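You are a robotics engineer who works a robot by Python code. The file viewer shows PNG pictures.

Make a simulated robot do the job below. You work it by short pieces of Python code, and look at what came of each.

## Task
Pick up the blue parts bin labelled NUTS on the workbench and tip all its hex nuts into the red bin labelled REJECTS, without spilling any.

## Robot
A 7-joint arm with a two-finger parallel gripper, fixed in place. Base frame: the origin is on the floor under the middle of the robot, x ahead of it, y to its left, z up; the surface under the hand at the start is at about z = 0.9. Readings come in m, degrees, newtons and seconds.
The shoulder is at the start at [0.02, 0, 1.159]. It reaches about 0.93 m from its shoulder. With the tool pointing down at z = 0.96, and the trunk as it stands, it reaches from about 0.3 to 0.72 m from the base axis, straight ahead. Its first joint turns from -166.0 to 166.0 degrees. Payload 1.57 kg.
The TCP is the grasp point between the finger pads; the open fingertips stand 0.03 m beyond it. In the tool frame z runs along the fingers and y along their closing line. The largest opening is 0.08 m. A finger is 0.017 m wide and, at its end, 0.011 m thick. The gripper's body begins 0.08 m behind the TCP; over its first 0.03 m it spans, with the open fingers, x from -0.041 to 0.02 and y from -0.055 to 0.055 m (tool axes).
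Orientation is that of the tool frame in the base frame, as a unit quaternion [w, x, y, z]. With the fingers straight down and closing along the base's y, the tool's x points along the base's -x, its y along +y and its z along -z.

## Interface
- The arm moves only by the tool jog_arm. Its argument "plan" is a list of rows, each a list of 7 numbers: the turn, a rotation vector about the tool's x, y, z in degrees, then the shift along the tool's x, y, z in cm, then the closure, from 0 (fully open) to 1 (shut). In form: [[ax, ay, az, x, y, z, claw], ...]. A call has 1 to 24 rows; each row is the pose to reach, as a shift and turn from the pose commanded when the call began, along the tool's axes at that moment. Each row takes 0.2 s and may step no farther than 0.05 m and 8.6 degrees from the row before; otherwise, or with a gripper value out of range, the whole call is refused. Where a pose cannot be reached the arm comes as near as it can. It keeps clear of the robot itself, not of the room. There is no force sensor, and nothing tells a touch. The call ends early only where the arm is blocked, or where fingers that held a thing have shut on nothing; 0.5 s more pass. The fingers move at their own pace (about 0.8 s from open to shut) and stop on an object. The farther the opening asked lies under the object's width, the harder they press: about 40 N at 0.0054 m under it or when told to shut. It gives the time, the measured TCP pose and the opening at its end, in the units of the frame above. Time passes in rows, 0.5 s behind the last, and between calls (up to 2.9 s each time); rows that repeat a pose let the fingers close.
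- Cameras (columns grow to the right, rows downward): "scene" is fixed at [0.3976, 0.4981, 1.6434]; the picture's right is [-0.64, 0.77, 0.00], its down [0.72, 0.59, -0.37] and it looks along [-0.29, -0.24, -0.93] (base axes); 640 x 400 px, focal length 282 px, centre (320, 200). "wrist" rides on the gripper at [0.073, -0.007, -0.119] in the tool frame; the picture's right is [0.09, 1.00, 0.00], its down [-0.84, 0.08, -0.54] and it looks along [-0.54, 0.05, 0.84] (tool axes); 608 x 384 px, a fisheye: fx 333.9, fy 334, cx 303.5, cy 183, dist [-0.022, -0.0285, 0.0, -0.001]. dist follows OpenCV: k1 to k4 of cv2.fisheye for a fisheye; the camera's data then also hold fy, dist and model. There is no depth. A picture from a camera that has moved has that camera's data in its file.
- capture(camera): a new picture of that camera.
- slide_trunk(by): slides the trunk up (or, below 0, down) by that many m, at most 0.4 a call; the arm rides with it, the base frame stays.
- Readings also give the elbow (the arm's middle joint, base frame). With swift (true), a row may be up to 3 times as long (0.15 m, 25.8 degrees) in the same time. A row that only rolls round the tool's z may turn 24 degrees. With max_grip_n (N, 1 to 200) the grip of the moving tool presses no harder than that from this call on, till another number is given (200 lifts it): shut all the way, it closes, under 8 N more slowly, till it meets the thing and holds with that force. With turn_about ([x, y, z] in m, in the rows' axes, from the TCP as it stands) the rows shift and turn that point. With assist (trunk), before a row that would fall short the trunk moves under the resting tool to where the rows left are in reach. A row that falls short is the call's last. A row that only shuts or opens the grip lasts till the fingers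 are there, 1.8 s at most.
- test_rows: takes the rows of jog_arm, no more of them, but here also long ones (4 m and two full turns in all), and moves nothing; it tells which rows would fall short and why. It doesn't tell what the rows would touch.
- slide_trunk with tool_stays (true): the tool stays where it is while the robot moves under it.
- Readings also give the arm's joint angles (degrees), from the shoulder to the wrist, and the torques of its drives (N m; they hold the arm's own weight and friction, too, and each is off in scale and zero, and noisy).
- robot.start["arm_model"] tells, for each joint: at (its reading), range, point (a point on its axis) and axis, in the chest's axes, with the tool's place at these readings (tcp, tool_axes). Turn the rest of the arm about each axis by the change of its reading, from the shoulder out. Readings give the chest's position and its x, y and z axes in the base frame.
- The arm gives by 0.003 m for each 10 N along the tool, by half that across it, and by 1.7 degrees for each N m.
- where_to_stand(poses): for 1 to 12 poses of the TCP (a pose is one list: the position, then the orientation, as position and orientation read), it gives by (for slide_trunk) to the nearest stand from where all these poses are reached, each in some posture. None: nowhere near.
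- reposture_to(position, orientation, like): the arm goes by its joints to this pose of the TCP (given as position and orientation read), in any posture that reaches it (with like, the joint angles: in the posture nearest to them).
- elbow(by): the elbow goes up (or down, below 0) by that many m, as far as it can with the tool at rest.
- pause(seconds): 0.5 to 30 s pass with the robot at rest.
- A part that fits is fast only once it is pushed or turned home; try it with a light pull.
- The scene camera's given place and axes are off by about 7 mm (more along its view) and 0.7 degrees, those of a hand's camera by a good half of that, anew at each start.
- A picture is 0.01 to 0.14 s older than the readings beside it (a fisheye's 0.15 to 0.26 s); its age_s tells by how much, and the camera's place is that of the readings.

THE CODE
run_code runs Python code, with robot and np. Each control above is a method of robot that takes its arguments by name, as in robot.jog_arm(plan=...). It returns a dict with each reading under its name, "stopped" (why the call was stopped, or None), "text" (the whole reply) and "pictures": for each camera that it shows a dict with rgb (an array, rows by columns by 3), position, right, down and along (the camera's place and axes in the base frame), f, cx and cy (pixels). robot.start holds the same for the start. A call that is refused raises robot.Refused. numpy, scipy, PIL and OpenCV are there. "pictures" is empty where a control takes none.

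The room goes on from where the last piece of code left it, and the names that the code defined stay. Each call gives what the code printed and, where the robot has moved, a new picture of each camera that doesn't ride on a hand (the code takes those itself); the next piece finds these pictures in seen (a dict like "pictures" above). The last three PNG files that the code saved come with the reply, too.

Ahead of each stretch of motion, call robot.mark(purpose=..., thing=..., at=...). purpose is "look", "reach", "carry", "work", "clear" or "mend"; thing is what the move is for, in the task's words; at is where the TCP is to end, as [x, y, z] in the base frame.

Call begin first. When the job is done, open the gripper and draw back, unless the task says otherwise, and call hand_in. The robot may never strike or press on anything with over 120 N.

Request:
begin()

```text
The code runs in /workdir/runs/start0.
time_s: 0.0
position: [0.331, 0.2102, 1.3084]
orientation: [0.001, 0.0, 1.0, 0.0]
opening: 0.0798
joint angles: [-29.0, 0.0, 5.0, 93.2, 0.0, 86.8, 33.9]
joint torques: [0.17, -10.44, -0.15, -5.51, 0.05, 0.09, 0.03]
elbow: [0.047, 0.0185, 1.5188]
trunk travel left (down, up): [-0.339, 0.141]
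chest position: [0.0008, -0.0002, 1.1583]
chest axes: [[1.0, 0.0, 0.0], [0.0, 1.0, 0.0], [0.0, 0.0, 1.0]]
at 0 s; pictures: scene
```

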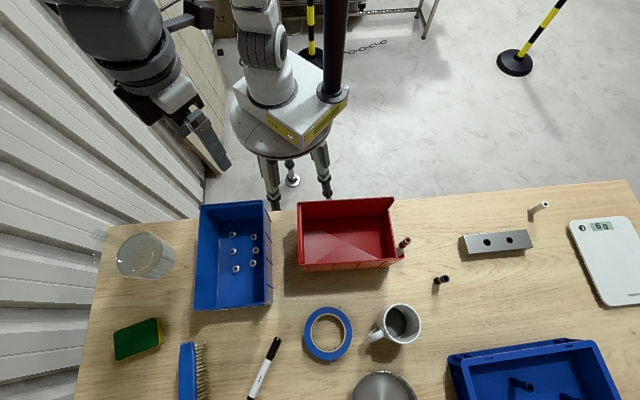

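```python
import cv2, json
from PIL import Image
print({k:v for k,v in robot.start.items() if k not in('pictures',)})
s=robot.capture(camera='scene'); w=robot.capture(camera='wrist')
S=s['pictures']['scene']; W0=w['pictures']['wrist']
print({k:v for k,v in S.items() if k!='rgb'})
print({k:v for k,v in W0.items() if k!='rgb'})
Image.fromarray(S['rgb']).resize((1920,1200),Image.LANCZOS).save('s.png')
Image.fromarray(S['rgb'][180:330,170:430]).resize((1560,900),Image.LANCZOS).save('s2.png')
Image.fromarray(W0['rgb']).resize((1216,768),Image.LANCZOS).save('w.png')
```

```text
{'stopped': None, 'text': 'time_s: 0.0\nposition: [0.331, 0.2102, 1.3084]\norientation: [0.001, 0.0, 1.0, 0.0]\nopening: 0.0798\njoint angles: [-29.0, 0.0, 5.0, 93.2, 0.0, 86.8, 33.9]\njoint torques: [0.17, -10.44, -0.15, -5.51, 0.05, 0.09, 0.03]\nelbow: [0.047, 0.0185, 1.5188]\ntrunk travel left (down, up): [-0.339, 0.141]\nchest position: [0.0008, -0.0002, 1.1583]\nchest axes: [[1.0, 0.0, 0.0], [0.0, 1.0, 0.0], [0.0, 0.0, 1.0]]', 'time_s': 0.0, 'position': [0.331, 0.2102, 1.3084], 'orientation': [0.001, 0.0, 1.0, 0.0], 'opening': 0.0798, 'joint angles': [-29.0, 0.0, 5.0, 93.2, 0.0, 86.8, 33.9], 'joint torques': [0.17, -10.44, -0.15, -5.51, 0.05, 0.09, 0.03], 'elbow': [0.047, 0.0185, 1.5188], 'trunk travel left (down, up)': [-0.339, 0.141], 'chest position': [0.0008, -0.0002, 1.1583], 'chest axes': [[1.0, 0.0, 0.0], [0.0, 1.0, 0.0], [0.0, 0.0, 1.0]], 'arm_model': {'at': [-28.96, 0.01, 4.97, 93.23, 0.0, 86.76, 33.93], 'range': [[-164.0, 164.0], [-84.0, 118.0], [-147.0, 147.0], [2.0, 147.0], [-164.0, 164.0], [-115.0, 115.0], [-172.0, 172.0]], 'point': [[0.02, 0.0, -0.14], [0.02, 0.0, 0.0], [0.02, 0.0, 0.108], [0.0485, 0.0191, 0.36], [0.1402, 0.0808, 0.388], [0.3317, 0.2097, 0.3749], [0.3317, 0.2097, 0.3049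]], 'axis': [[0.0, 0.0, -1.0], [-0.4842, 0.8749, 0.0], [0.0002, 0.0001, 1.0], [-0.5582, 0.8297, 0.0], [0.8284, 0.5573, -0.0566], [-0.5582, 0.8297, 0.0], [0.0, -0.0001, -1.0]], 'slides': [False, False, False, False, False, False, False], 'tcp': [0.3317, 0.2097, 0.1499], 'tool_axes': [[-1.0, 0.0, 0.0], [0.0, 1.0, -0.0001], [0.0, -0.0001, -1.0]]}}
{'position': array([0.3976, 0.4981, 1.6434]), 'right': array([-0.6365,  0.7713,  0.    ]), 'down': array([ 0.7156,  0.5905, -0.373 ]), 'along': array([-0.2877, -0.2374, -0.9278]), 'f': 282.1, 'cx': 320.0, 'cy': 200.0, 'age_s': 0.021}
{'position': array([0.2587, 0.203 , 1.4261]), 'right': array([-9.250e-02,  9.957e-01, -1.000e-04]), 'down': array([0.8372, 0.0779, 0.5413]), 'along': array([ 0.539 ,  0.0499, -0.8409]), 'f': 333.9, 'cx': 303.5, 'cy': 183.0, 'fy': 334.0, 'dist': array([-0.022 , -0.0285,  0.    , -0.001 ]), 'model': 'fisheye', 'age_s': 0.208}
at 0 s; pictures: s.png, s2.png, w.png
```

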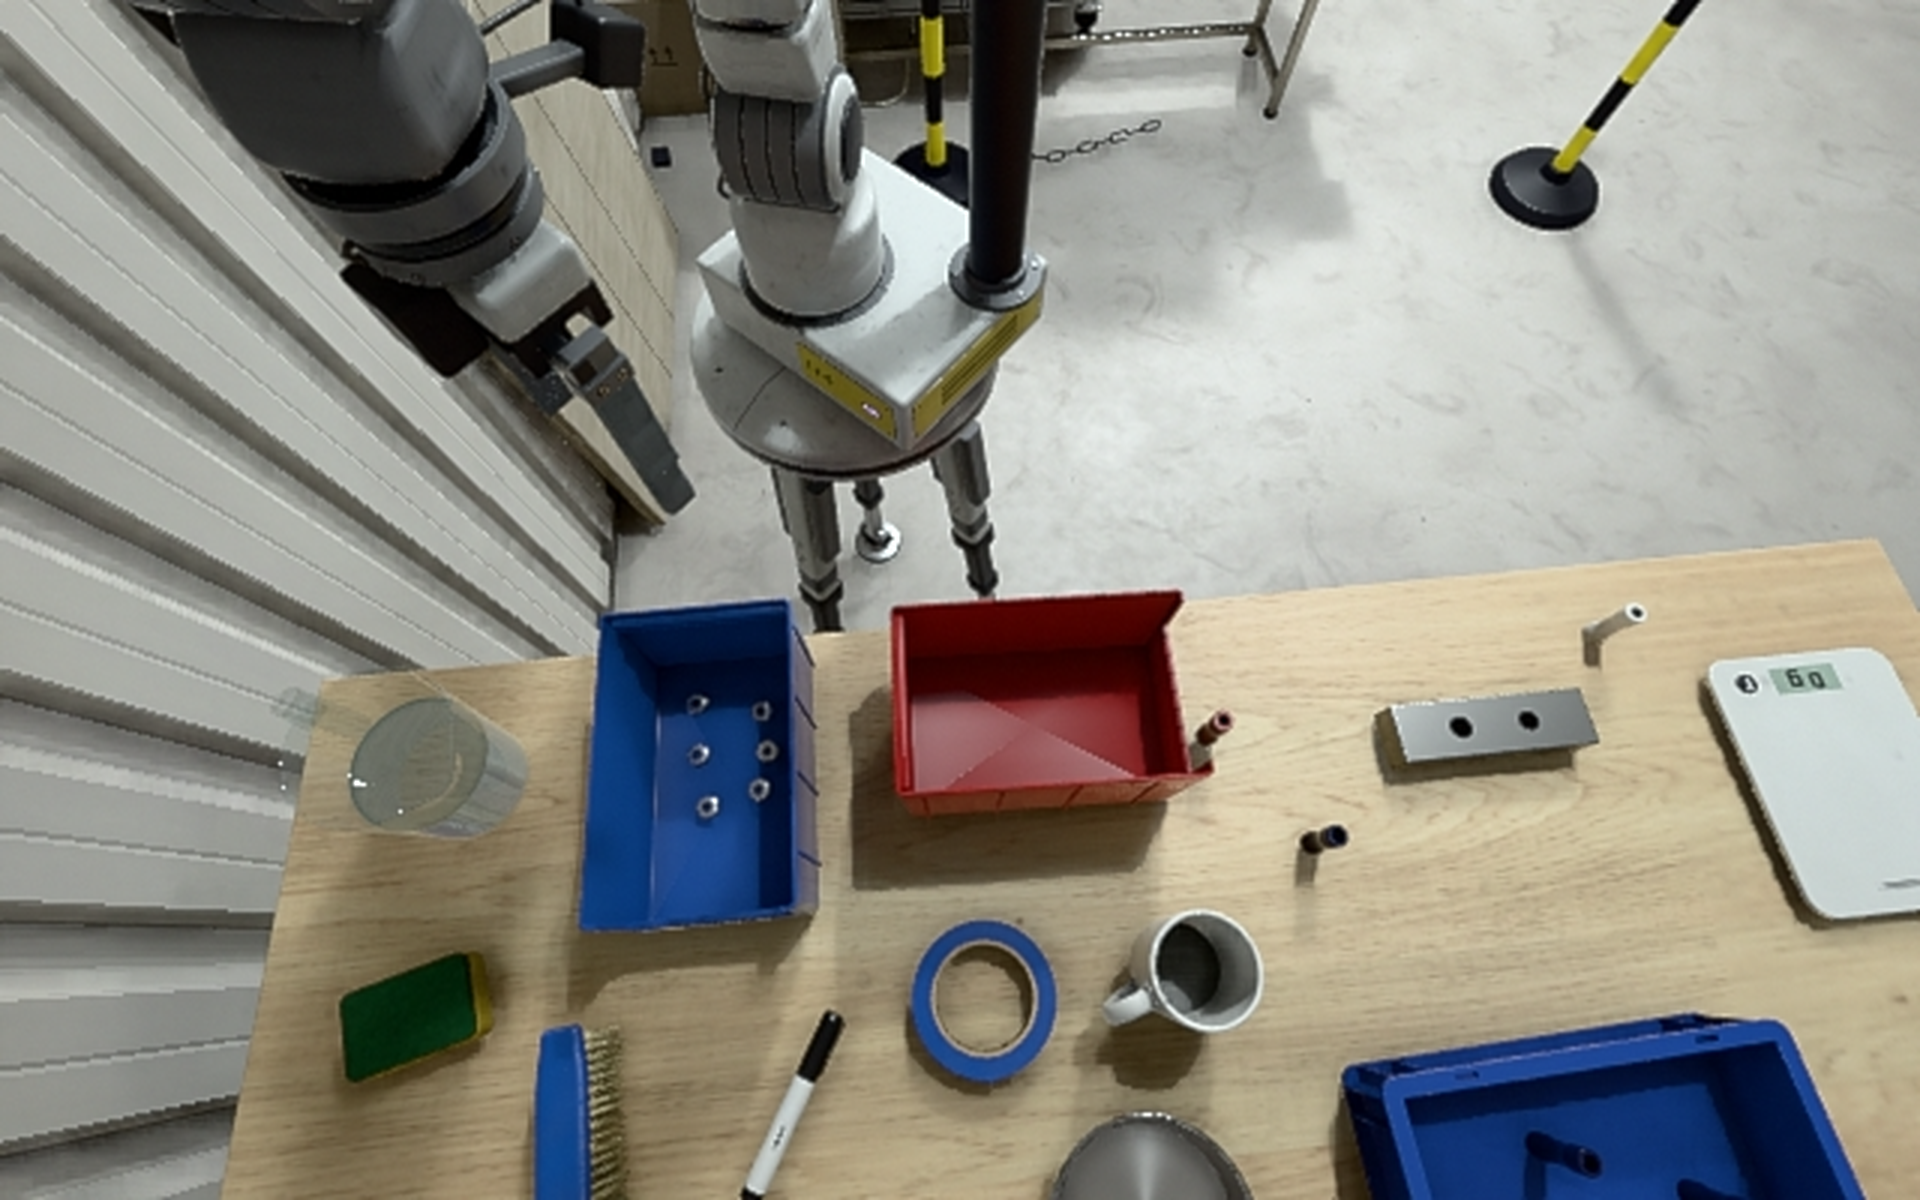

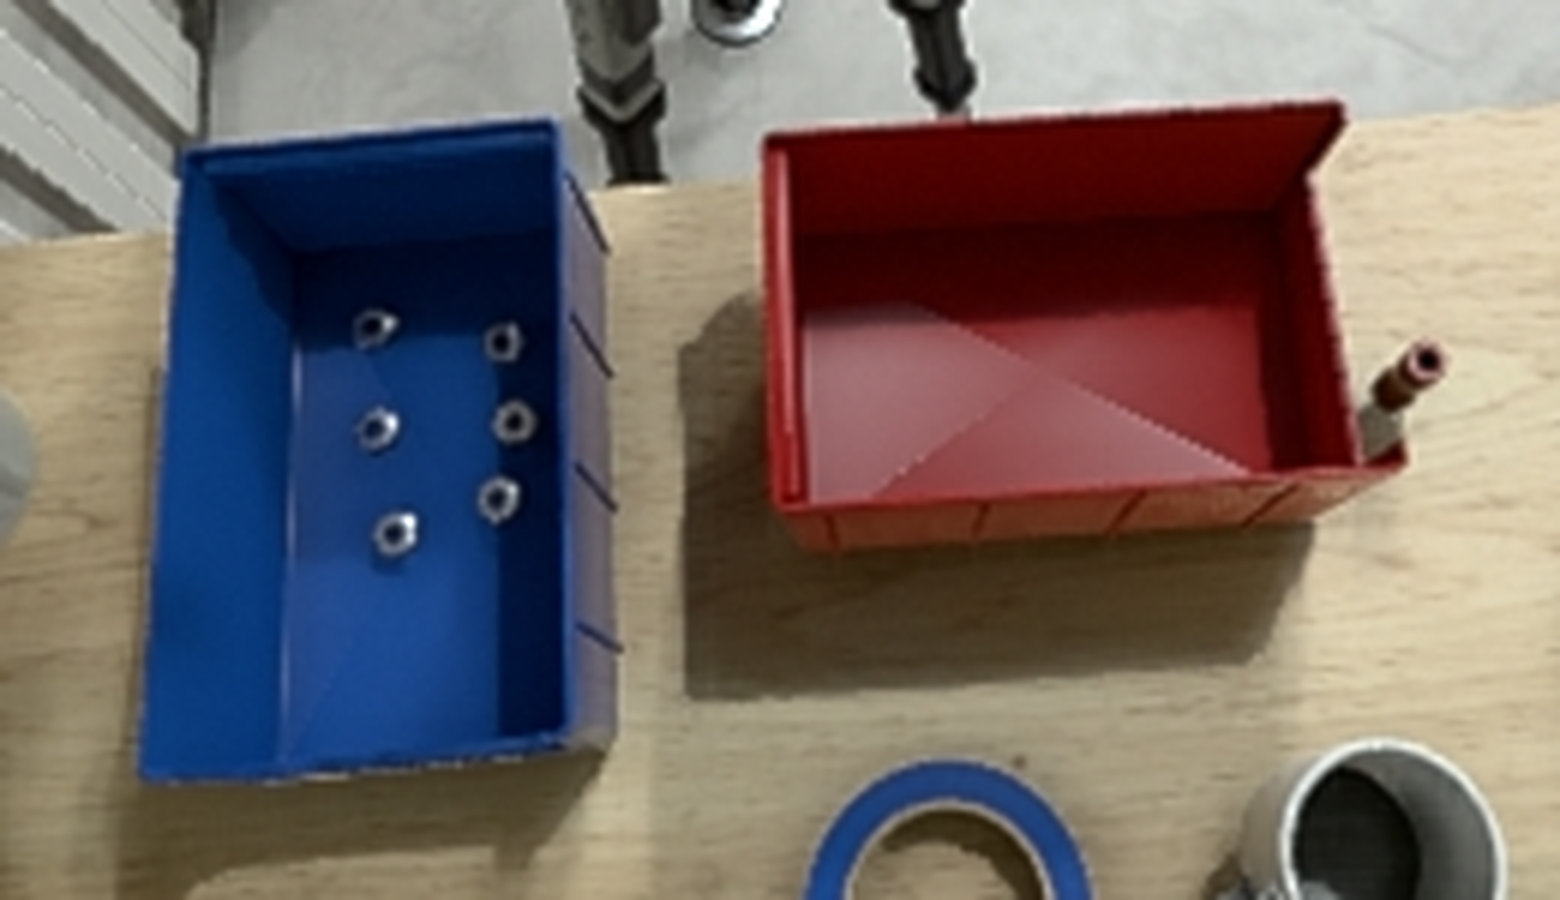

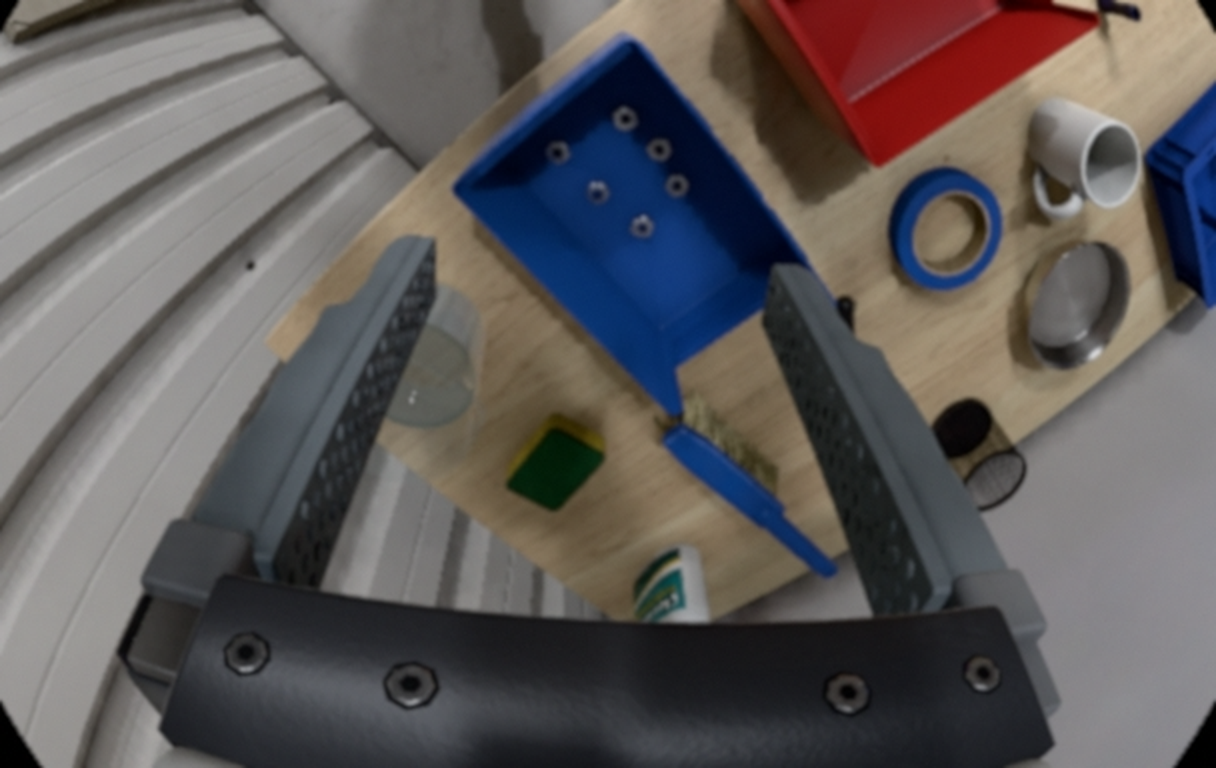

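```python
from scipy.spatial.transform import Rotation as Rot
def ray(P,u,v):
    if 'dist' in P:
        K=np.array([[P['f'],0,P['cx']],[0,P['fy'],P['cy']],[0,0,1]])
        x,y=cv2.fisheye.undistortPoints(np.array([[[u,v]]],float),K,np.array(P['dist'],float))[0,0]
    else:
        x,y=(u-P['cx'])/P['f'],(v-P['cy'])/P['f']
    d=P['along']+x*P['right']+y*P['down']
    return d/np.linalg.norm(d)
def onz(P,u,v,z):
    d=ray(P,u,v); return P['position']+d*(z-P['position'][2])/d[2]
def proj(P,X):
    X=np.atleast_2d(X)-P['position']
    c=np.stack([X@P['right'],X@P['down'],X@P['along']],1)
    if 'dist' in P:
        r=np.hypot(c[:,0],c[:,1]); th=np.arctan2(r,c[:,2]); k=P['dist']
        td=th*(1+k[0]*th**2+k[1]*th**4+k[2]*th**6+k[3]*th**8)
        return np.stack([P['cx']+P['f']*td*c[:,0]/r,P['cy']+P['fy']*td*c[:,1]/r],1)
    return np.stack([P['cx']+P['f']*c[:,0]/c[:,2],P['cy']+P['f']*c[:,1]/c[:,2]],1)
def tri(obs):
    A=np.zeros((3,3));b=np.zeros(3)
    for P,u,v in obs:
        d=ray(P,u,v);M=np.eye(3)-np.outer(d,d);A+=M;b+=M@P['position']
    X=np.linalg.solve(A,b)
    return X,[np.round(proj(P,X)[0]-[u,v],1) for P,u,v in obs]
def crop(P,x0,y0,x1,y1,k,name,gamma=1.0,grid=10):
    im=P['rgb'][y0:y1,x0:x1]
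    im=(255*(im/255.)**gamma).astype(np.uint8)
    im=cv2.resize(im,None,fx=k,fy=k,interpolation=cv2.INTER_CUBIC)
    for x in range((x0//grid+1)*grid,x1,grid):
        X=int((x-x0+.5)*k); cv2.line(im,(X,0),(X,8),(255,255,0),1); cv2.putText(im,str(x),(X-12,22),0,.4,(255,255,0),1)
    for y in range((y0//grid+1)*grid,y1,grid):
        Y=int((y-y0+.5)*k); cv2.line(im,(0,Y),(8,Y),(255,255,0),1); cv2.putText(im,str(y),(10,Y+4),0,.4,(255,255,0),1)
    Image.fromarray(im).save(name)
crop(S,180,190,290,320,9,'a.png',0.7)
crop(S,285,185,425,285,9,'b.png',0.7)
crop(W0,215,0,565,220,5,'c.png',0.6)
```

```text
at 0 s; pictures: a.png, b.png, c.png
```

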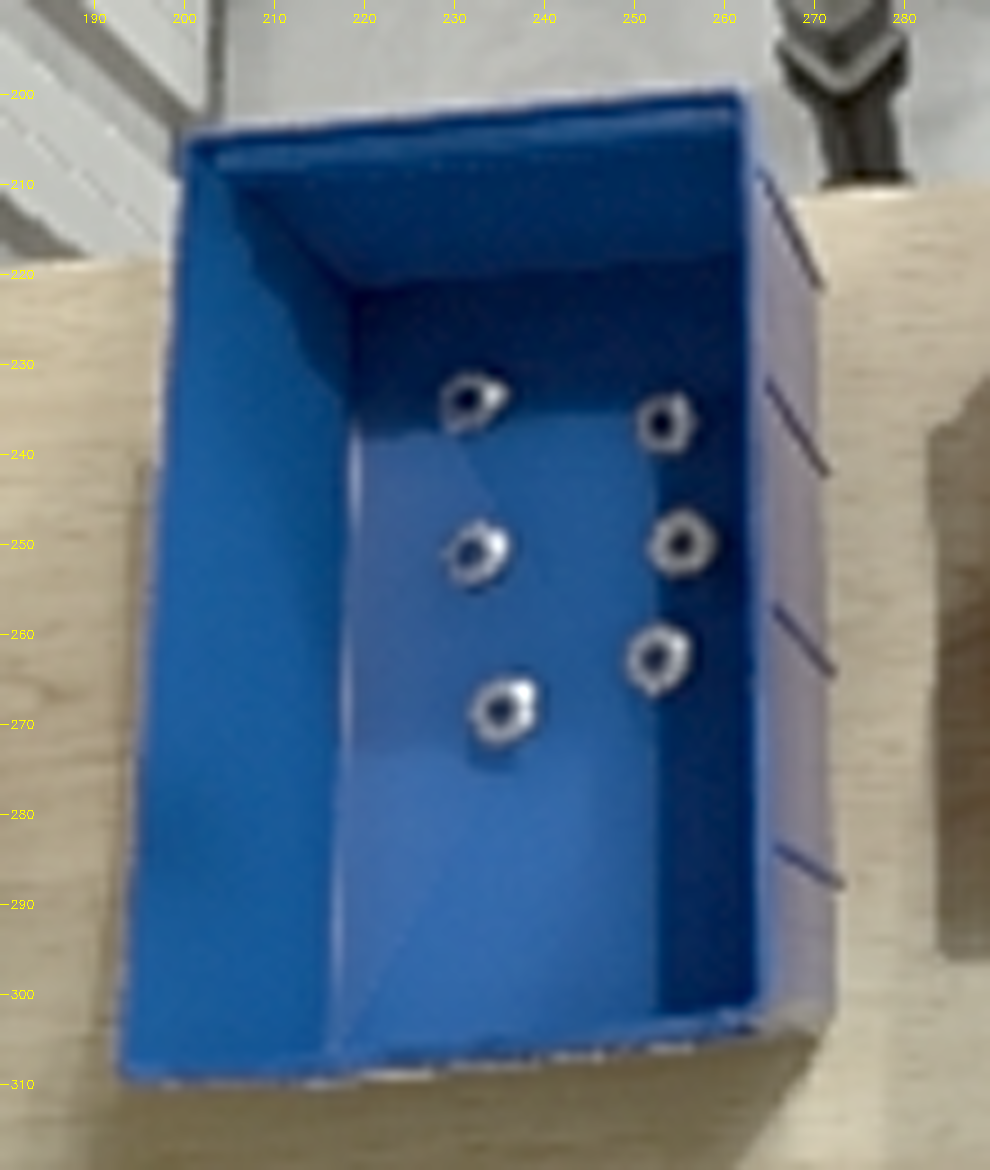

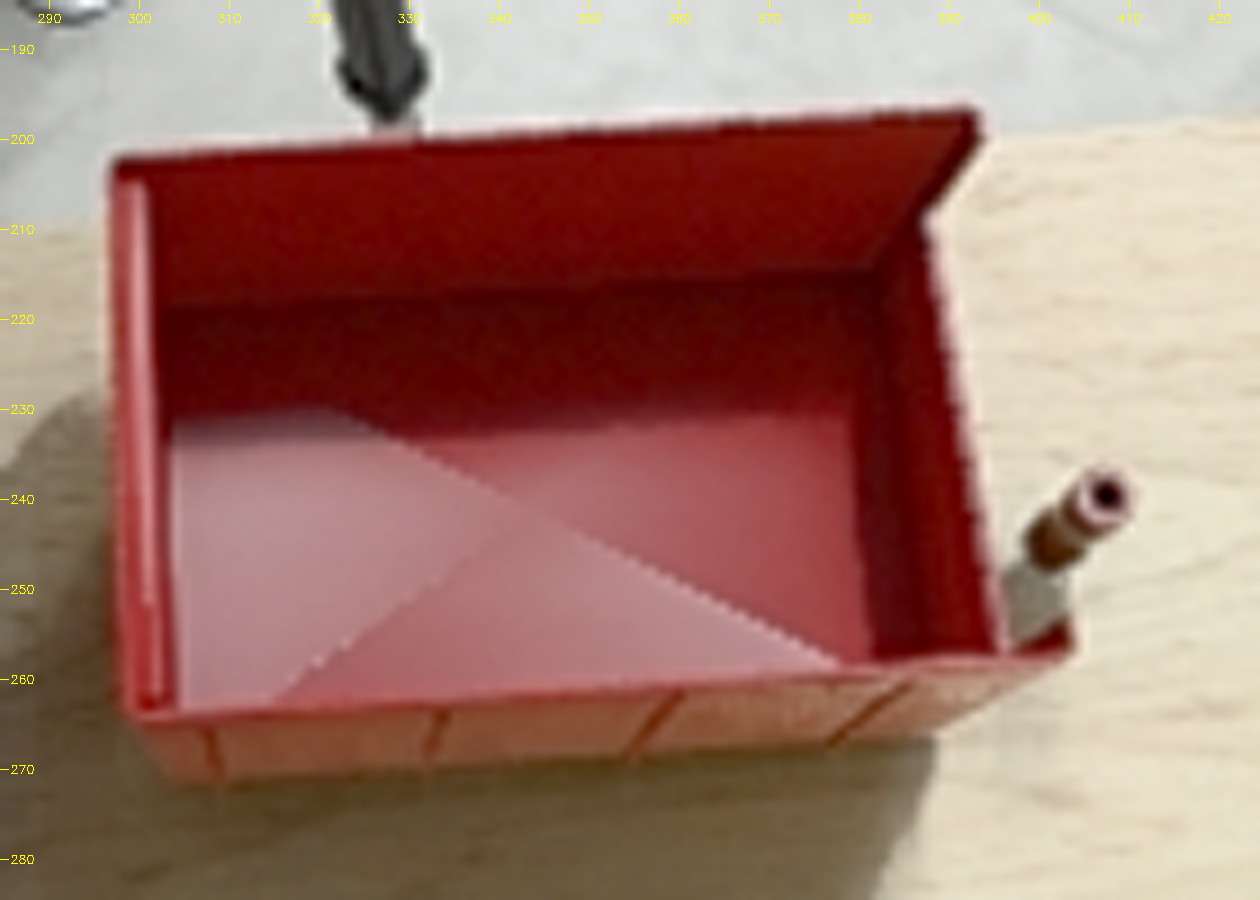

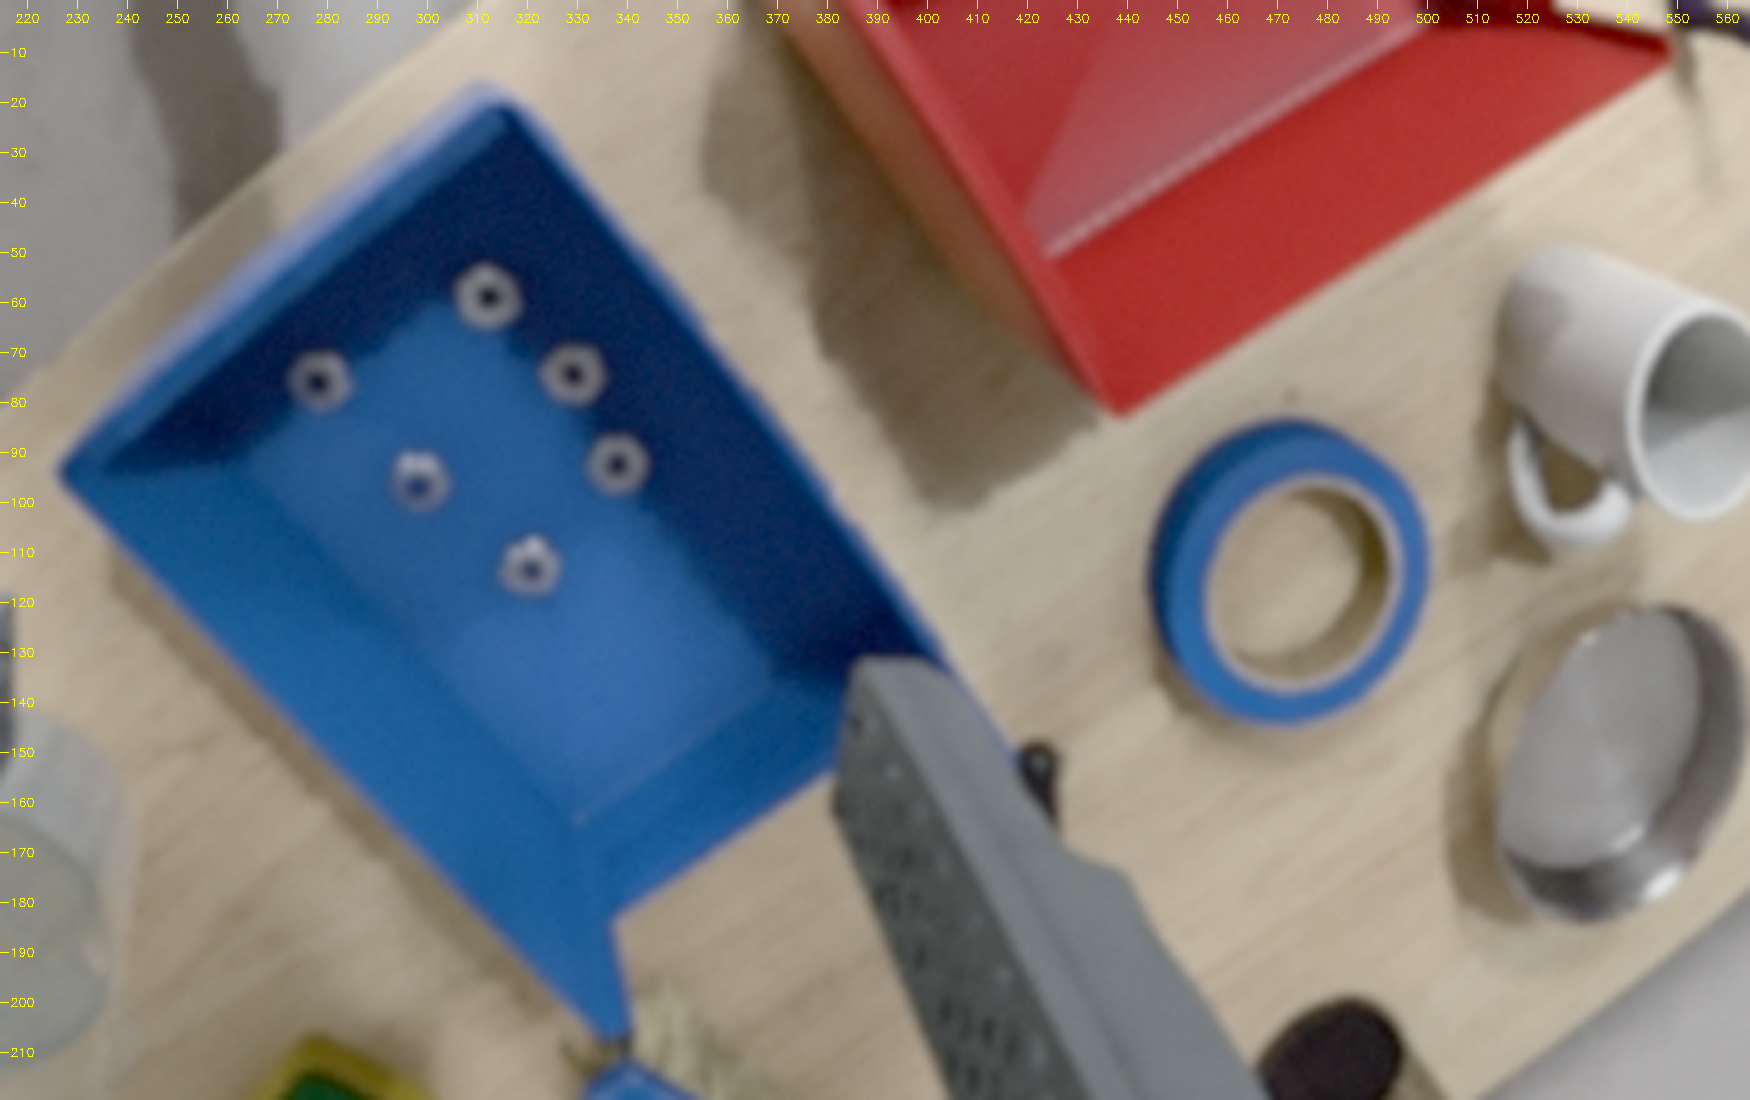

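```python
pts={'n1':((231.5,234),(278.3,76)),'n2':((253,236.6),(312.4,59)),'n3':((231.8,251),(298.4,96.3)),'n4':((255.2,249.8),(329.3,74.4)),'n5':((252.4,262.7),(338.2,92.6)),'n6':((235.2,268.5),(320.8,113.5)),
'B_backL':((200,204.7),(226.3,94)),'B_backR':((262.8,199.3),(312,15.5)),'B_frontL':((192.6,310),(338,209)),'B_floorFL':((217,305),(331,163.5)),'B_lipL':((209,309.5),(337,183.5)),
'R_backfar':((298.3,264.8),(438.7,83.5)),'R_frontfar':((404,257.3),(549,11)),'tape':((327.8,333.5),(475,116.5)),'mug':((401.6,323.6),(555.5,82.5))}
for k,(a,b) in pts.items():
    X,e=tri([(S,*a),(W0,*b)]); print(k,np.round(X,4),e)
for z in (0.98,0.99,1.0):
    print(z)
    for k,a in {'BbL':(200,204.7),'BbR':(262.8,199.3),'BfL':(192.6,310),'BfR':(265,303.5),'Rbn':(296.8,202),'Rbf':(298.3,264.8),'Rfn':(393.5,196.3),'Rff':(404,257.3)}.items():
        print(k,np.round(onz(S,*a,z),4))
```

```text
n1 [0.3987 0.1758 0.8805] [array([-1.2,  0.2]), array([ 1.2, -1.4])]
n2 [0.3652 0.2285 0.8815] [array([-0.7,  0.2]), array([ 0.7, -0.9])]
n3 [0.4311 0.2122 0.8835] [array([-1.2,  0.2]), array([ 1.1, -1.4])]
n4 [0.388  0.2592 0.8829] [array([-0.9,  0.3]), array([ 0.8, -1.1])]
n5 [0.4177 0.278  0.8843] [array([-1. ,  0.3]), array([ 0.9, -1.2])]
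n6 [0.4579 0.2534 0.8854] [array([-1.3,  0.3]), array([ 1.2, -1.4])]
B_backL [0.3963 0.1141 1.0022] [array([-1.4,  0. ]), array([ 1.5, -1.7])]
B_backR [0.2854 0.2172 0.9865] [array([-0.6,  0.2]), array([ 0.7, -1. ])]
B_frontL [0.5636 0.2871 1.013 ] [array([-1.6,  0.2]), array([ 1.3, -1.4])]
B_floorFL [0.5501 0.2838 0.8912] [array([-2. ,  0.3]), array([ 1.7, -1.9])]
B_lipL [0.558  0.2917 0.9453] [array([-2.3,  0.3]), array([ 1.9, -2.1])]
R_backfar [0.3507 0.3967 1.0053] [array([ 0.1, -0. ]), array([-0.1,  0.1])]
R_frontfar [0.1862 0.5696 1.0045] [array([ 0., -0.]), array([-0.,  0.])]
tape [0.4216 0.5404 0.8943] [array([-0.6,  0.3]), array([ 0.4, -0.6])]
mug [0.3008 0.6481 0.973 ] [array([-0.1,  0.1]), array([ 0.1, -0.2])]
0.98
BbL [0.394  0.1034 0.98  ]
BbR [0.2828 0.2152 0.98  ]
BfL [0.5699 0.2784 0.98  ]
BfR [0.4593 0.3915 0.98  ]
Rbn [0.2334 0.2866 0.98  ]
Rbf [0.3489 0.3927 0.98  ]
Rfn [0.0648 0.4663 0.98  ]
Rff [0.1782 0.5723 0.98  ]
0.99
BbL [0.3941 0.1094 0.99  ]
BbR [0.2845 0.2195 0.99  ]
BfL [0.5673 0.2817 0.99  ]
BfR [0.4583 0.3931 0.99  ]
Rbn [0.2359 0.2898 0.99  ]
Rbf [0.3497 0.3942 0.99  ]
Rfn [0.0699 0.4668 0.99  ]
Rff [0.1815 0.5712 0.99  ]
1.0
BbL [0.3941 0.1153 1.    ]
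BbR [0.2862 0.2237 1.    ]
BfL [0.5647 0.285  1.    ]
BfR [0.4574 0.3947 1.    ]
Rbn [0.2384 0.293  1.    ]
Rbf [0.3504 0.3958 1.    ]
Rfn [0.0749 0.4673 1.    ]
Rff [0.1848 0.57   1.    ]
at 0 s; pictures: none, as the robot has not moved
```

```python
from scipy.optimize import least_squares
def adj(P,d):
    R=Rot.from_rotvec(np.radians(d[3:6])).as_matrix()
    Q=dict(P); Q['position']=P['position']+d[:3]
    for k in('right','down','along'): Q[k]=R@P[k]
    return Q
def Rz(a): return Rot.from_euler('z',a,degrees=True).as_matrix()
def binpt(b,l): return np.array([b[0],b[1],0])+Rz(b[2])@np.array(l)
free=['n1','n2','n3','n4','n5','n6','tape','mug']
def res(p):
    Sx=adj(S,p[0:6]);Wx=adj(W0,p[6:12]);B=p[12:15];Rr=p[15:18];L,Wd,zt,z0=p[18:22]
    r=list(p[0:3]/0.005)+list(p[3:6]/0.5)+list(p[6:9]/0.0025)+list(p[9:12]/0.3)
    c=lambda b,i,j:binpt(b,[i*L/2,j*Wd/2,zt])
    for P,X,uv in [(Sx,c(B,-1,-1),(200,204.7)),(Sx,c(B,-1,1),(262.8,199.3)),(Sx,c(B,1,-1),(192.6,310)),(Sx,c(B,1,1),(265.5,304)),
      (Sx,c(Rr,-1,1),(296.8,202)),(Sx,c(Rr,-1,-1),(298.3,264.8)),(Sx,c(Rr,1,1),(393.5,196.3)),(Sx,c(Rr,1,-1),(404,257.3)),
      (Wx,c(B,-1,-1),(226,94)),(Wx,c(B,-1,1),(312.5,15.5)),(Wx,c(B,1,-1),(338.5,209.5)),(Wx,c(Rr,-1,-1),(438.7,83.8)),(Wx,c(Rr,1,-1),(549.5,11.5))]:
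        r+=list((proj(P,X)[0]-uv)/0.7)
    for i,k in enumerate(free):
        X=p[22+3*i:25+3*i]
        r+=list((proj(Sx,X)[0]-pts[k][0])/0.4)+list((proj(Wx,X)[0]-pts[k][1])/0.4)
        if k[0]=='n': r.append((X[2]-z0)/0.0003)
    return np.array(r)
p0=np.r_[np.zeros(12),0.425,0.255,45,0.212,0.431,133,0.24,0.15,1.0,0.885,np.concatenate([tri([(S,*pts[k][0]),(W0,*pts[k][1])])[0] for k in free])]
o=least_squares(res,p0); p=o.x; sd=np.sqrt(np.diag(np.linalg.inv(o.jac.T@o.jac)))
np.set_printoptions(suppress=True,precision=4,linewidth=150)
print(p[:12]);print(p[12:22]);print(sd[12:22]);print(np.round(o.fun,1))
Sx=adj(S,p[:6])
for z in (0.85,0.9,0.95,1.0): print(z,onz(Sx,272,88,z),onz(Sx,332,91,z))
for uv in [(270.8,221.5),(271.7,242.3),(272.3,264.5),(273,288)]:
    X=onz(Sx,*uv,p[21]-0.008); print('rib',Rz(-p[14])@(X-[p[12],p[13],0]))
print('glass',onz(Sx,155,256,0.88),'mug',p[-3:])
print('tips',proj(Sx,np.array([[0.331+a,0.2102+b,1.3084-0.03] for a in(-.0085,.0085) for b in (.04,.051,-.04)])))
crop(S,100,0,360,190,6,'a.png',0.7)
crop(S,80,205,190,295,9,'b.png',1.3)
```

```text
[-0.0013 -0.0023  0.0038 -0.3819  0.4313 -0.0143  0.0003  0.0006 -0.0009  0.2259  0.5907  0.0015]
[  0.4185   0.253   45.6136   0.2096   0.4268 133.2117   0.2371   0.1488   1.0183   0.9044]
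[0.0036 0.003  0.3198 0.0033 0.004  0.3629 0.004  0.0027 0.0084 0.0114]
[-0.3 -0.5  0.8 -0.8  0.9 -0.   0.1  0.2 -0.4  0.8  2.   0.  -0.2  0.4 -0.9 -0.6  1.3  1.  -0.2 -2.  -0.9  0.2  0.  -0.3  0.6  0.   1.3  0.5 -1.7
 -0.1  2.4  2.  -0.7 -1.7 -1.5  0.8  1.4 -1.1 -0.2  0.   0.1 -0.1 -0.   0.5  0.1 -0.3  0.2  0.   0.   0.1 -0.  -0.   0.  -0.1  0.   0.  -0.  -0.
 -0.2 -0.1  0.1 -0.  -0.  -0.4 -0.   0.2 -0.2 -0.  -0.2  0.1  0.1 -0.1 -0.3  0.2  0.2 -0.2]
0.85 [-0.0884 -0.132   0.85  ] [-0.217   0.0462  0.85  ]
0.9 [-0.058  -0.0927  0.9   ] [-0.1785  0.0744  0.9   ]
0.95 [-0.0276 -0.0533  0.95  ] [-0.1401  0.1026  0.95  ]
1.0 [ 0.0028 -0.0139  1.    ] [-0.1016  0.1308  1.    ]
rib [-0.1009  0.0749  0.8964]
rib [-0.0414  0.075   0.8964]
rib [0.0184 0.0741 0.8964]
rib [0.0779 0.0734 0.8964]
glass [0.5644 0.0522 0.88  ] mug [0.2956 0.6397 0.9843]
tips [[224.9022 162.5876]
 [229.9996 166.6953]
 [189.689  134.2121]
 [216.4483 170.3308]
 [221.5528 174.5381]
 [181.2082 141.2845]]
at 0 s; pictures: a.png, b.png
```

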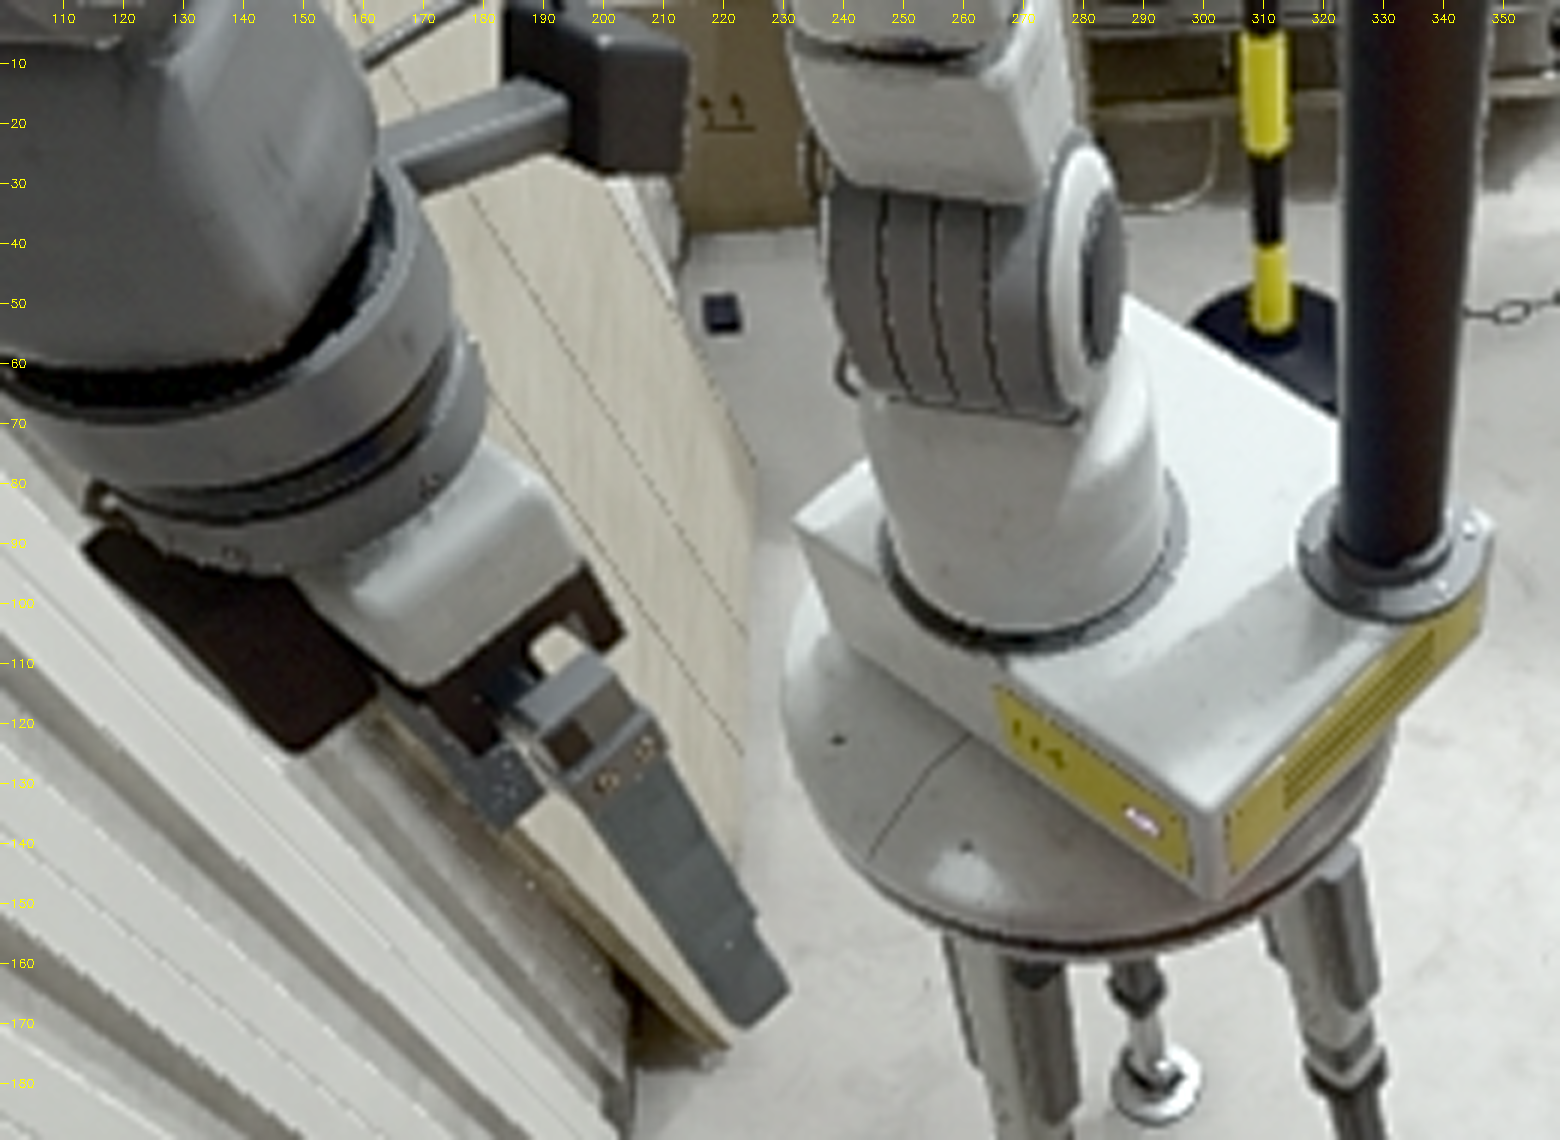

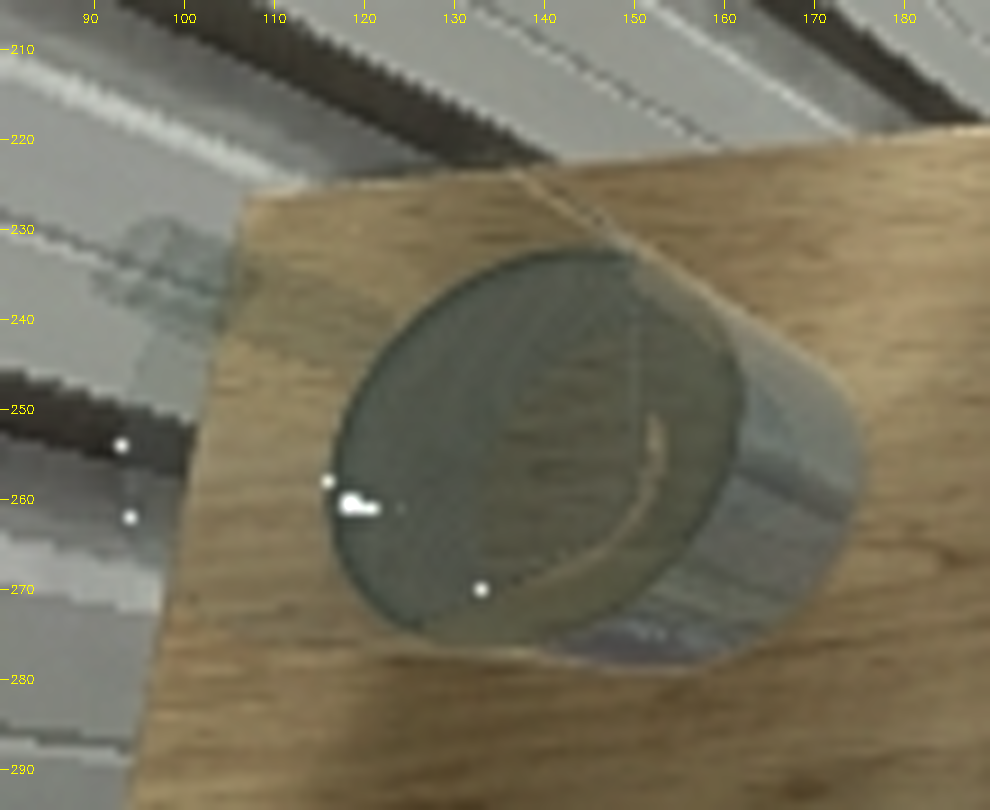

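```python
AM=robot.start['arm_model']; q_at=np.array(AM['at']); rng=np.array(AM['range'])
def FK(q,chest=np.array([0.0008,-0.0002,1.1583]),full=False):
    R=np.eye(3);t=np.zeros(3);J=[]
    for i in range(7):
        a=np.array(AM['axis'][i]);a/=np.linalg.norm(a);pt=np.array(AM['point'][i])
        J.append((R@pt+t+chest,R@a))
        Ri=Rot.from_rotvec(a*np.radians(q[i]-q_at[i])).as_matrix()
        t=t+R@(pt-Ri@pt);R=R@Ri
    P=R@np.array(AM['tcp'])+t+chest; Rt=R@np.array(AM['tool_axes']).T
    return (P,Rt,J) if full else (P,Rt)
def IK(P,R,q0):
    def f(q):
        p_,r_=FK(q); return np.r_[(p_-P)*1000,Rot.from_matrix(r_@R.T).as_rotvec()*300,(q-q0)*0.02]
    o=least_squares(f,np.clip(q0,rng[:,0]+.01,rng[:,1]-.01),bounds=(rng[:,0],rng[:,1])); return o.x,np.linalg.norm(o.fun[:6])
def Ry(a): return Rot.from_euler('y',a,degrees=True).as_matrix()
def T(R,t): M=np.eye(4);M[:3,:3]=R;M[:3,3]=t;return M
def pose(r): 
    w,x,y,z=r['orientation']; return T(Rot.from_quat([x,y,z,w]).as_matrix(),r['position'])
L,Wd,H,Z0=0.238,0.150,0.12,0.899
TB=T(Rz(45.6),[0.4185,0.253,Z0]); TR=T(Rz(133.2),[0.2096,0.4268,Z0])
def grasp(al):
    s,c=np.sin(np.radians(al)),np.cos(np.radians(al))
    return T(np.array([[-c,0,-s],[0,1,0],[s,0,-c]]).T,[-0.011,Wd/2-0.0015,H-0.022])
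e=np.array([L/2,-Wd/2,0.06])
def pour(th,E,psi=-47,phi=35):
    R=Rz(psi)@Ry(th)@Rz(phi); return T(R,np.array(E)-R@e)
def interp(A,B,s):
    rv=Rot.from_matrix(A[:3,:3].T@B[:3,:3]).as_rotvec()
    return T(A[:3,:3]@Rot.from_rotvec(rv*s).as_matrix(),A[:3,3]*(1-s)+B[:3,3]*s)
for al in (15,28):
    G=grasp(al); q=q_at.copy(); cur=pose(robot.start); print(al)
    way=[TB@G,T(np.eye(3),[0,0,.15])@TB@G]+[pour(th,[0.21,0.427,z])@G for th,z in((20,1.10),(50,1.07),(90,1.03),(110,1.03),(130,1.035),(150,1.06))]
    for Wp in way:
        for s_ in np.linspace(0,1,6)[1:]:
            M=interp(cur,Wp,s_); q,er=IK(M[:3,3],M[:3,:3],q)
        cur=Wp; J=FK(q,full=True)[2]
        print(np.round(Wp[:3,3],3),np.round(q),round(er,1),'elb',np.round(J[3][0],2),'wr',np.round(J[5][0],2))
```

```text
15
[0.358 0.297 0.997] [-31.  23.  11. 123.  -9.  19.   3.] 0.0 elb [0.17 0.1  1.48] wr [0.32 0.25 1.21]
[0.358 0.297 1.147] [-27.   8.  14. 113.  -1.  44.  -3.] 0.0 elb [0.09 0.05 1.51] wr [0.32 0.25 1.36]
[0.13  0.581 1.201] [-70.  30.  14.  72.  -7.  68.  97.] 0.0 elb [0.08 0.2  1.45] wr [0.13 0.54 1.42]
[0.18  0.528 1.241] [-42.  17.  24.  93.  31.  53.  64.] 0.0 elb [0.11 0.1  1.49] wr [0.25 0.41 1.42]
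[0.27  0.431 1.222] [-12.  26.  27. 109.  74.  72.  14.] 0.0 elb [0.2  0.05 1.47] wr [0.39 0.25 1.27]
[0.313 0.385 1.197] [ -4.  40.  28. 109.  78.  87.   4.] 0.0 elb [0.27 0.03 1.41] wr [0.44 0.2  1.17]
[0.348 0.348 1.157] [ -0.  57.  29. 104.  78.  99.  -1.] 0.0 elb [0.34 0.02 1.33] wr [0.46 0.18 1.05]
[0.371 0.324 1.123] [  1.  72.  32.  98.  79. 111.  -2.] 0.0 elb [0.37 0.01 1.24] wr [0.45 0.19 0.96]
28
[0.358 0.297 0.997] [-33.  21.   7. 132. -10.  -1.   4.] 0.0 elb [0.15 0.09 1.48] wr [0.28 0.22 1.2 ]
[0.358 0.297 1.147] [-21.   2.  20. 124.   4.  26.  -8.] 0.0 elb [0.06 0.03 1.52] wr [0.28 0.22 1.35]
[0.13  0.581 1.201] [-72.  32.  20.  71. -25.  72. 110.] 0.0 elb [0.08 0.21 1.45] wr [0.08 0.55 1.42]
[0.18  0.528 1.241] [-42.  15.  29.  93.  11.  48.  83.] 0.0 elb [0.1 0.1 1.5] wr [0.2  0.42 1.44]
[0.27  0.431 1.222] [ -6.  19.  35. 113.  70.  59.  20.] 0.0 elb [0.16 0.03 1.49] wr [0.36 0.24 1.31]
[0.313 0.385 1.197] [  3.  33.  35. 114.  76.  73.   7.] 0.0 elb [0.24 0.01 1.44] wr [0.42 0.19 1.21]
[0.348 0.348 1.157] [  7.  51.  34. 110.  77.  85.   1.] 0.0 elb [ 0.32 -0.02  1.36] wr [0.45 0.15 1.1 ]
[0.371 0.324 1.123] [  8.  68.  35. 105.  77.  96.   0.] 0.0 elb [ 0.36 -0.03  1.27] wr [0.45 0.16 0.99]
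at 0 s; pictures: none, as the robot has not moved
```

```python
print('jug base',onz(Sx,155,257,0.9)); jb=onz(Sx,155,257,0.9)
for z in (0.95,1.0,1.05,1.1): print(z,proj(Sx,[jb[0],jb[1],z]),proj(W0,[jb[0],jb[1],z]),onz(Sx,97,234,z))
for al,psi,phi in ((22,-60,38),(22,-70,38)):
    G=grasp(al); q=q_at.copy(); cur=pose(robot.start); print(al,psi,phi)
    way=[TB@G,T(np.eye(3),[0,0,.15])@TB@G]+[pour(th,[0.21,0.427,z],psi,phi)@G for th,z in((20,1.10),(50,1.07),(90,1.03),(110,1.03),(130,1.035),(150,1.06))]
    for Wp in way:
        for s_ in np.linspace(0,1,6)[1:]:
            M=interp(cur,Wp,s_); q,er=IK(M[:3,3],M[:3,:3],q)
        cur=Wp; J=FK(q,full=True)[2]
        print(np.round(Wp[:3,3],3),np.round(q),round(er,1),'elb',np.round(J[3][0],2),'wr',np.round(J[5][0],2),round(np.linalg.norm(J[5][0][:2]-jb[:2]),3))
def rows(cur,Ms,cl):
    out=[]; cl=np.broadcast_to(cl,len(Ms))
    for M,c in zip(Ms,cl):
        D=np.linalg.inv(cur)@M
        out.append([float(x) for x in np.r_[np.degrees(Rot.from_matrix(D[:3,:3]).as_rotvec()),D[:3,3]*100,c]])
    return out
def steps(cur,Ms):
    a=[cur]+list(Ms)
    return np.array([[np.linalg.norm(y[:3,3]-x[:3,3]),np.degrees(Rot.from_matrix(x[:3,:3].T@y[:3,:3]).magnitude())] for x,y in zip(a,a[1:])])
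ease=lambda s:s*s*(3-2*s)
G=grasp(22); cmd=T(np.diag([-1.,1,-1]),[0.3315,0.2100,1.3084])
PRE=TB@G@T(np.eye(3),[0,0,-0.10])
n=10; Ms=[]
c0=cmd[:3,3]; c2=PRE[:3,3]; c1=c2-0.06*PRE[:3,2]
for s_ in ease(np.arange(1,n+1)/n):
    M=interp(cmd,PRE,s_); M[:3,3]=(1-s_)**2*c0+2*s_*(1-s_)*c1+s_**2*c2; Ms.append(M)
print(steps(cmd,Ms).max(0),PRE[:3,3])
plan=rows(cmd,Ms,np.linspace(0.04,0.4,n))
print(robot.test_rows(plan=plan+rows(cmd,[TB@G],0.4))['text'])
```

```text
jug base [0.5617 0.0659 0.9   ]
0.95 [[144.0906 253.0642]] [[207.8104 174.4104]] [ 0.6078 -0.0667  0.95  ]
1.0 [[131.6557 248.5673]] [[200.4958 190.7082]] [ 0.5927 -0.0264  1.    ]
1.05 [[117.3304 243.3867]] [[192.2581 209.6339]] [0.5775 0.014  1.05  ]
1.1 [[100.6479 237.3538]] [[183.0129 231.6771]] [0.5623 0.0543 1.1   ]
22 -60 38
[0.358 0.297 0.997] [-32.  22.  10. 128. -10.   9.   4.] 0.0 elb [0.16 0.09 1.48] wr [0.3  0.24 1.21] 0.313
[0.358 0.297 1.147] [-25.   5.  16. 119.   1.  35.  -5.] 0.0 elb [0.07 0.03 1.51] wr [0.3  0.24 1.36] 0.313
[0.157 0.592 1.202] [-73.  34.  13.  66. -17.  72. 111.] 0.0 elb [0.08 0.22 1.44] wr [0.12 0.56 1.42] 0.663
[0.194 0.528 1.243] [-47.  13.  21.  96.  18.  42.  84.] 0.0 elb [0.09 0.09 1.5 ] wr [0.21 0.4  1.43] 0.487
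[0.261 0.413 1.224] [-18.  11.  18. 125.  89.  62.   8.] 0.0 elb [0.11 0.04 1.51] wr [0.32 0.21 1.29] 0.279
[0.293 0.357 1.199] [ -9.  24.  15. 128.  94.  83.  -8.] 0.0 elb [0.2  0.04 1.47] wr [0.36 0.14 1.19] 0.218
[0.319 0.312 1.159] [ -3.  44.  16. 126.  92. 101. -18.] 0.0 elb [0.29 0.02 1.4 ] wr [0.38 0.11 1.08] 0.192
[0.335 0.284 1.124] [ -1.  61.  19. 120.  88. 114. -23.] 0.0 elb [0.35 0.02 1.3 ] wr [0.37 0.12 0.98] 0.197
22 -70 38
[0.358 0.297 0.997] [-32.  22.  10. 128. -10.   9.   4.] 0.0 elb [0.16 0.09 1.48] wr [0.3  0.24 1.21] 0.313
[0.358 0.297 1.147] [-25.   5.  16. 119.   1.  35.  -5.] 0.0 elb [0.07 0.03 1.51] wr [0.3  0.24 1.36] 0.313
[0.187 0.599 1.202] [-73.  37.   9.  60. -16.  75. 118.] 0.0 elb [0.09 0.24 1.42] wr [0.14 0.57 1.42] 0.658
[0.212 0.529 1.243] [-52.  12.  16.  97.  12.  39.  97.] 0.0 elb [0.08 0.09 1.5 ] wr [0.2  0.4  1.43] 0.491
[0.258 0.404 1.224] [-26.   5.  10. 132. 100.  56.   5.] 0.0 elb [0.08 0.03 1.51] wr [0.28 0.19 1.29] 0.308
[0.28  0.344 1.199] [-17.  18.   6. 139. 105.  84. -14.] 0.0 elb [0.16 0.05 1.49] wr [0.31 0.12 1.19] 0.262
[0.297 0.295 1.159] [-10.  40.   7. 137. 100. 107. -28.] 0.0 elb [0.27 0.05 1.41] wr [0.32 0.09 1.08] 0.245
[0.309 0.264 1.124] [  2.  61.  19. 130.  90. 115. -37.] 0.0 elb [0.35 0.   1.3 ] wr [0.32 0.09 0.98] 0.248
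[0.0374 7.4553] [0.3321 0.2698 1.0897]
every row is in reach
at 0 s; pictures: scene
```

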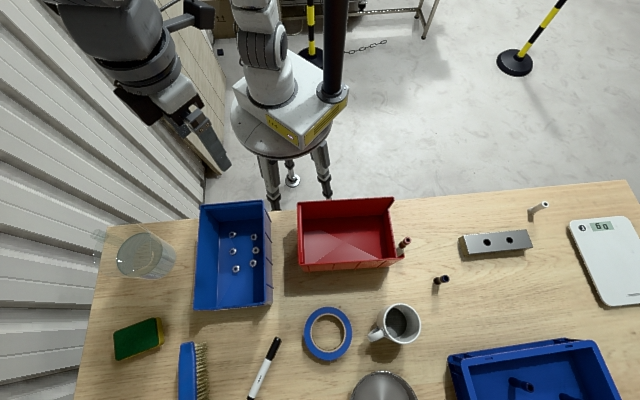

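```python
robot.mark(purpose='reach',thing='blue parts bin labelled NUTS',at=[float(x) for x in (TB@G)[:3,3]])
r=robot.jog_arm(plan=plan); print(r['text']); cmd=PRE.copy()
print(np.linalg.inv(cmd)@pose(r))
W1=robot.capture(camera='wrist')['pictures']['wrist']; S1=robot.capture(camera='scene')['pictures']['scene']
def edges(Tb,lip=0.06):
    c=lambda i,j,z:(Tb@np.array([i*L/2,j*Wd/2,z,1]))[:3]
    E=[(c(-1,j,z),c(1,j,z)) for j in(-1,1) for z in(0,H)]+[(c(i,j,0),c(i,j,H)) for i in(-1,1) for j in(-1,1)]
    return E+[(c(-1,-1,z),c(-1,1,z)) for z in(0,H)]+[(c(1,-1,z),c(1,1,z)) for z in(0,lip)]
def overlay(P,Ts,name,k=2.5,gamma=0.7):
    im=cv2.resize((255*(P['rgb']/255.)**gamma).astype(np.uint8),None,fx=k,fy=k,interpolation=cv2.INTER_CUBIC)
    for Tb in Ts:
        for a,b in edges(Tb):
            X=a+np.linspace(0,1,25)[:,None]*(b-a)
            ok=((X-P['position'])@P['along'])/np.linalg.norm(X-P['position'],axis=1)>0.35
            for u in proj(P,X)[ok]: cv2.circle(im,(int((u[0]+.5)*k),int((u[1]+.5)*k)),1,(255,255,0),-1)
    Image.fromarray(im).save(name)
overlay(W1,[TB,TR],'a.png'); overlay(adj(S1,p[:6]),[TB,TR],'b.png')
```

```text
time_s: 2.5
position: [0.333, 0.2698, 1.0895]
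orientation: [0.175, -0.38, 0.905, 0.074]
opening: 0.0479
joint angles: [-30.0, 5.1, 9.9, 130.0, 3.5, 23.2, -8.8]
joint torques: [0.43, -10.98, 0.21, -4.84, 0.11, -0.21, 0.0]
elbow: [0.0726, 0.0388, 1.5154]
joints allow a turn about the tool's z of: [190.0, -170.0]
trunk travel left (down, up): [-0.339, 0.141]
chest position: [0.0009, -0.0002, 1.1583]
chest axes: [[1.0, 0.0, -0.0001], [0.0, 1.0, 0.0], [0.0001, 0.0, 1.0]]
[[ 1.     -0.0009  0.0016 -0.0005]
 [ 0.0009  1.      0.0006 -0.0007]
 [-0.0016 -0.0006  1.      0.0004]
 [ 0.      0.      0.      1.    ]]
at 2 s; pictures: scene, a.png, b.png
```

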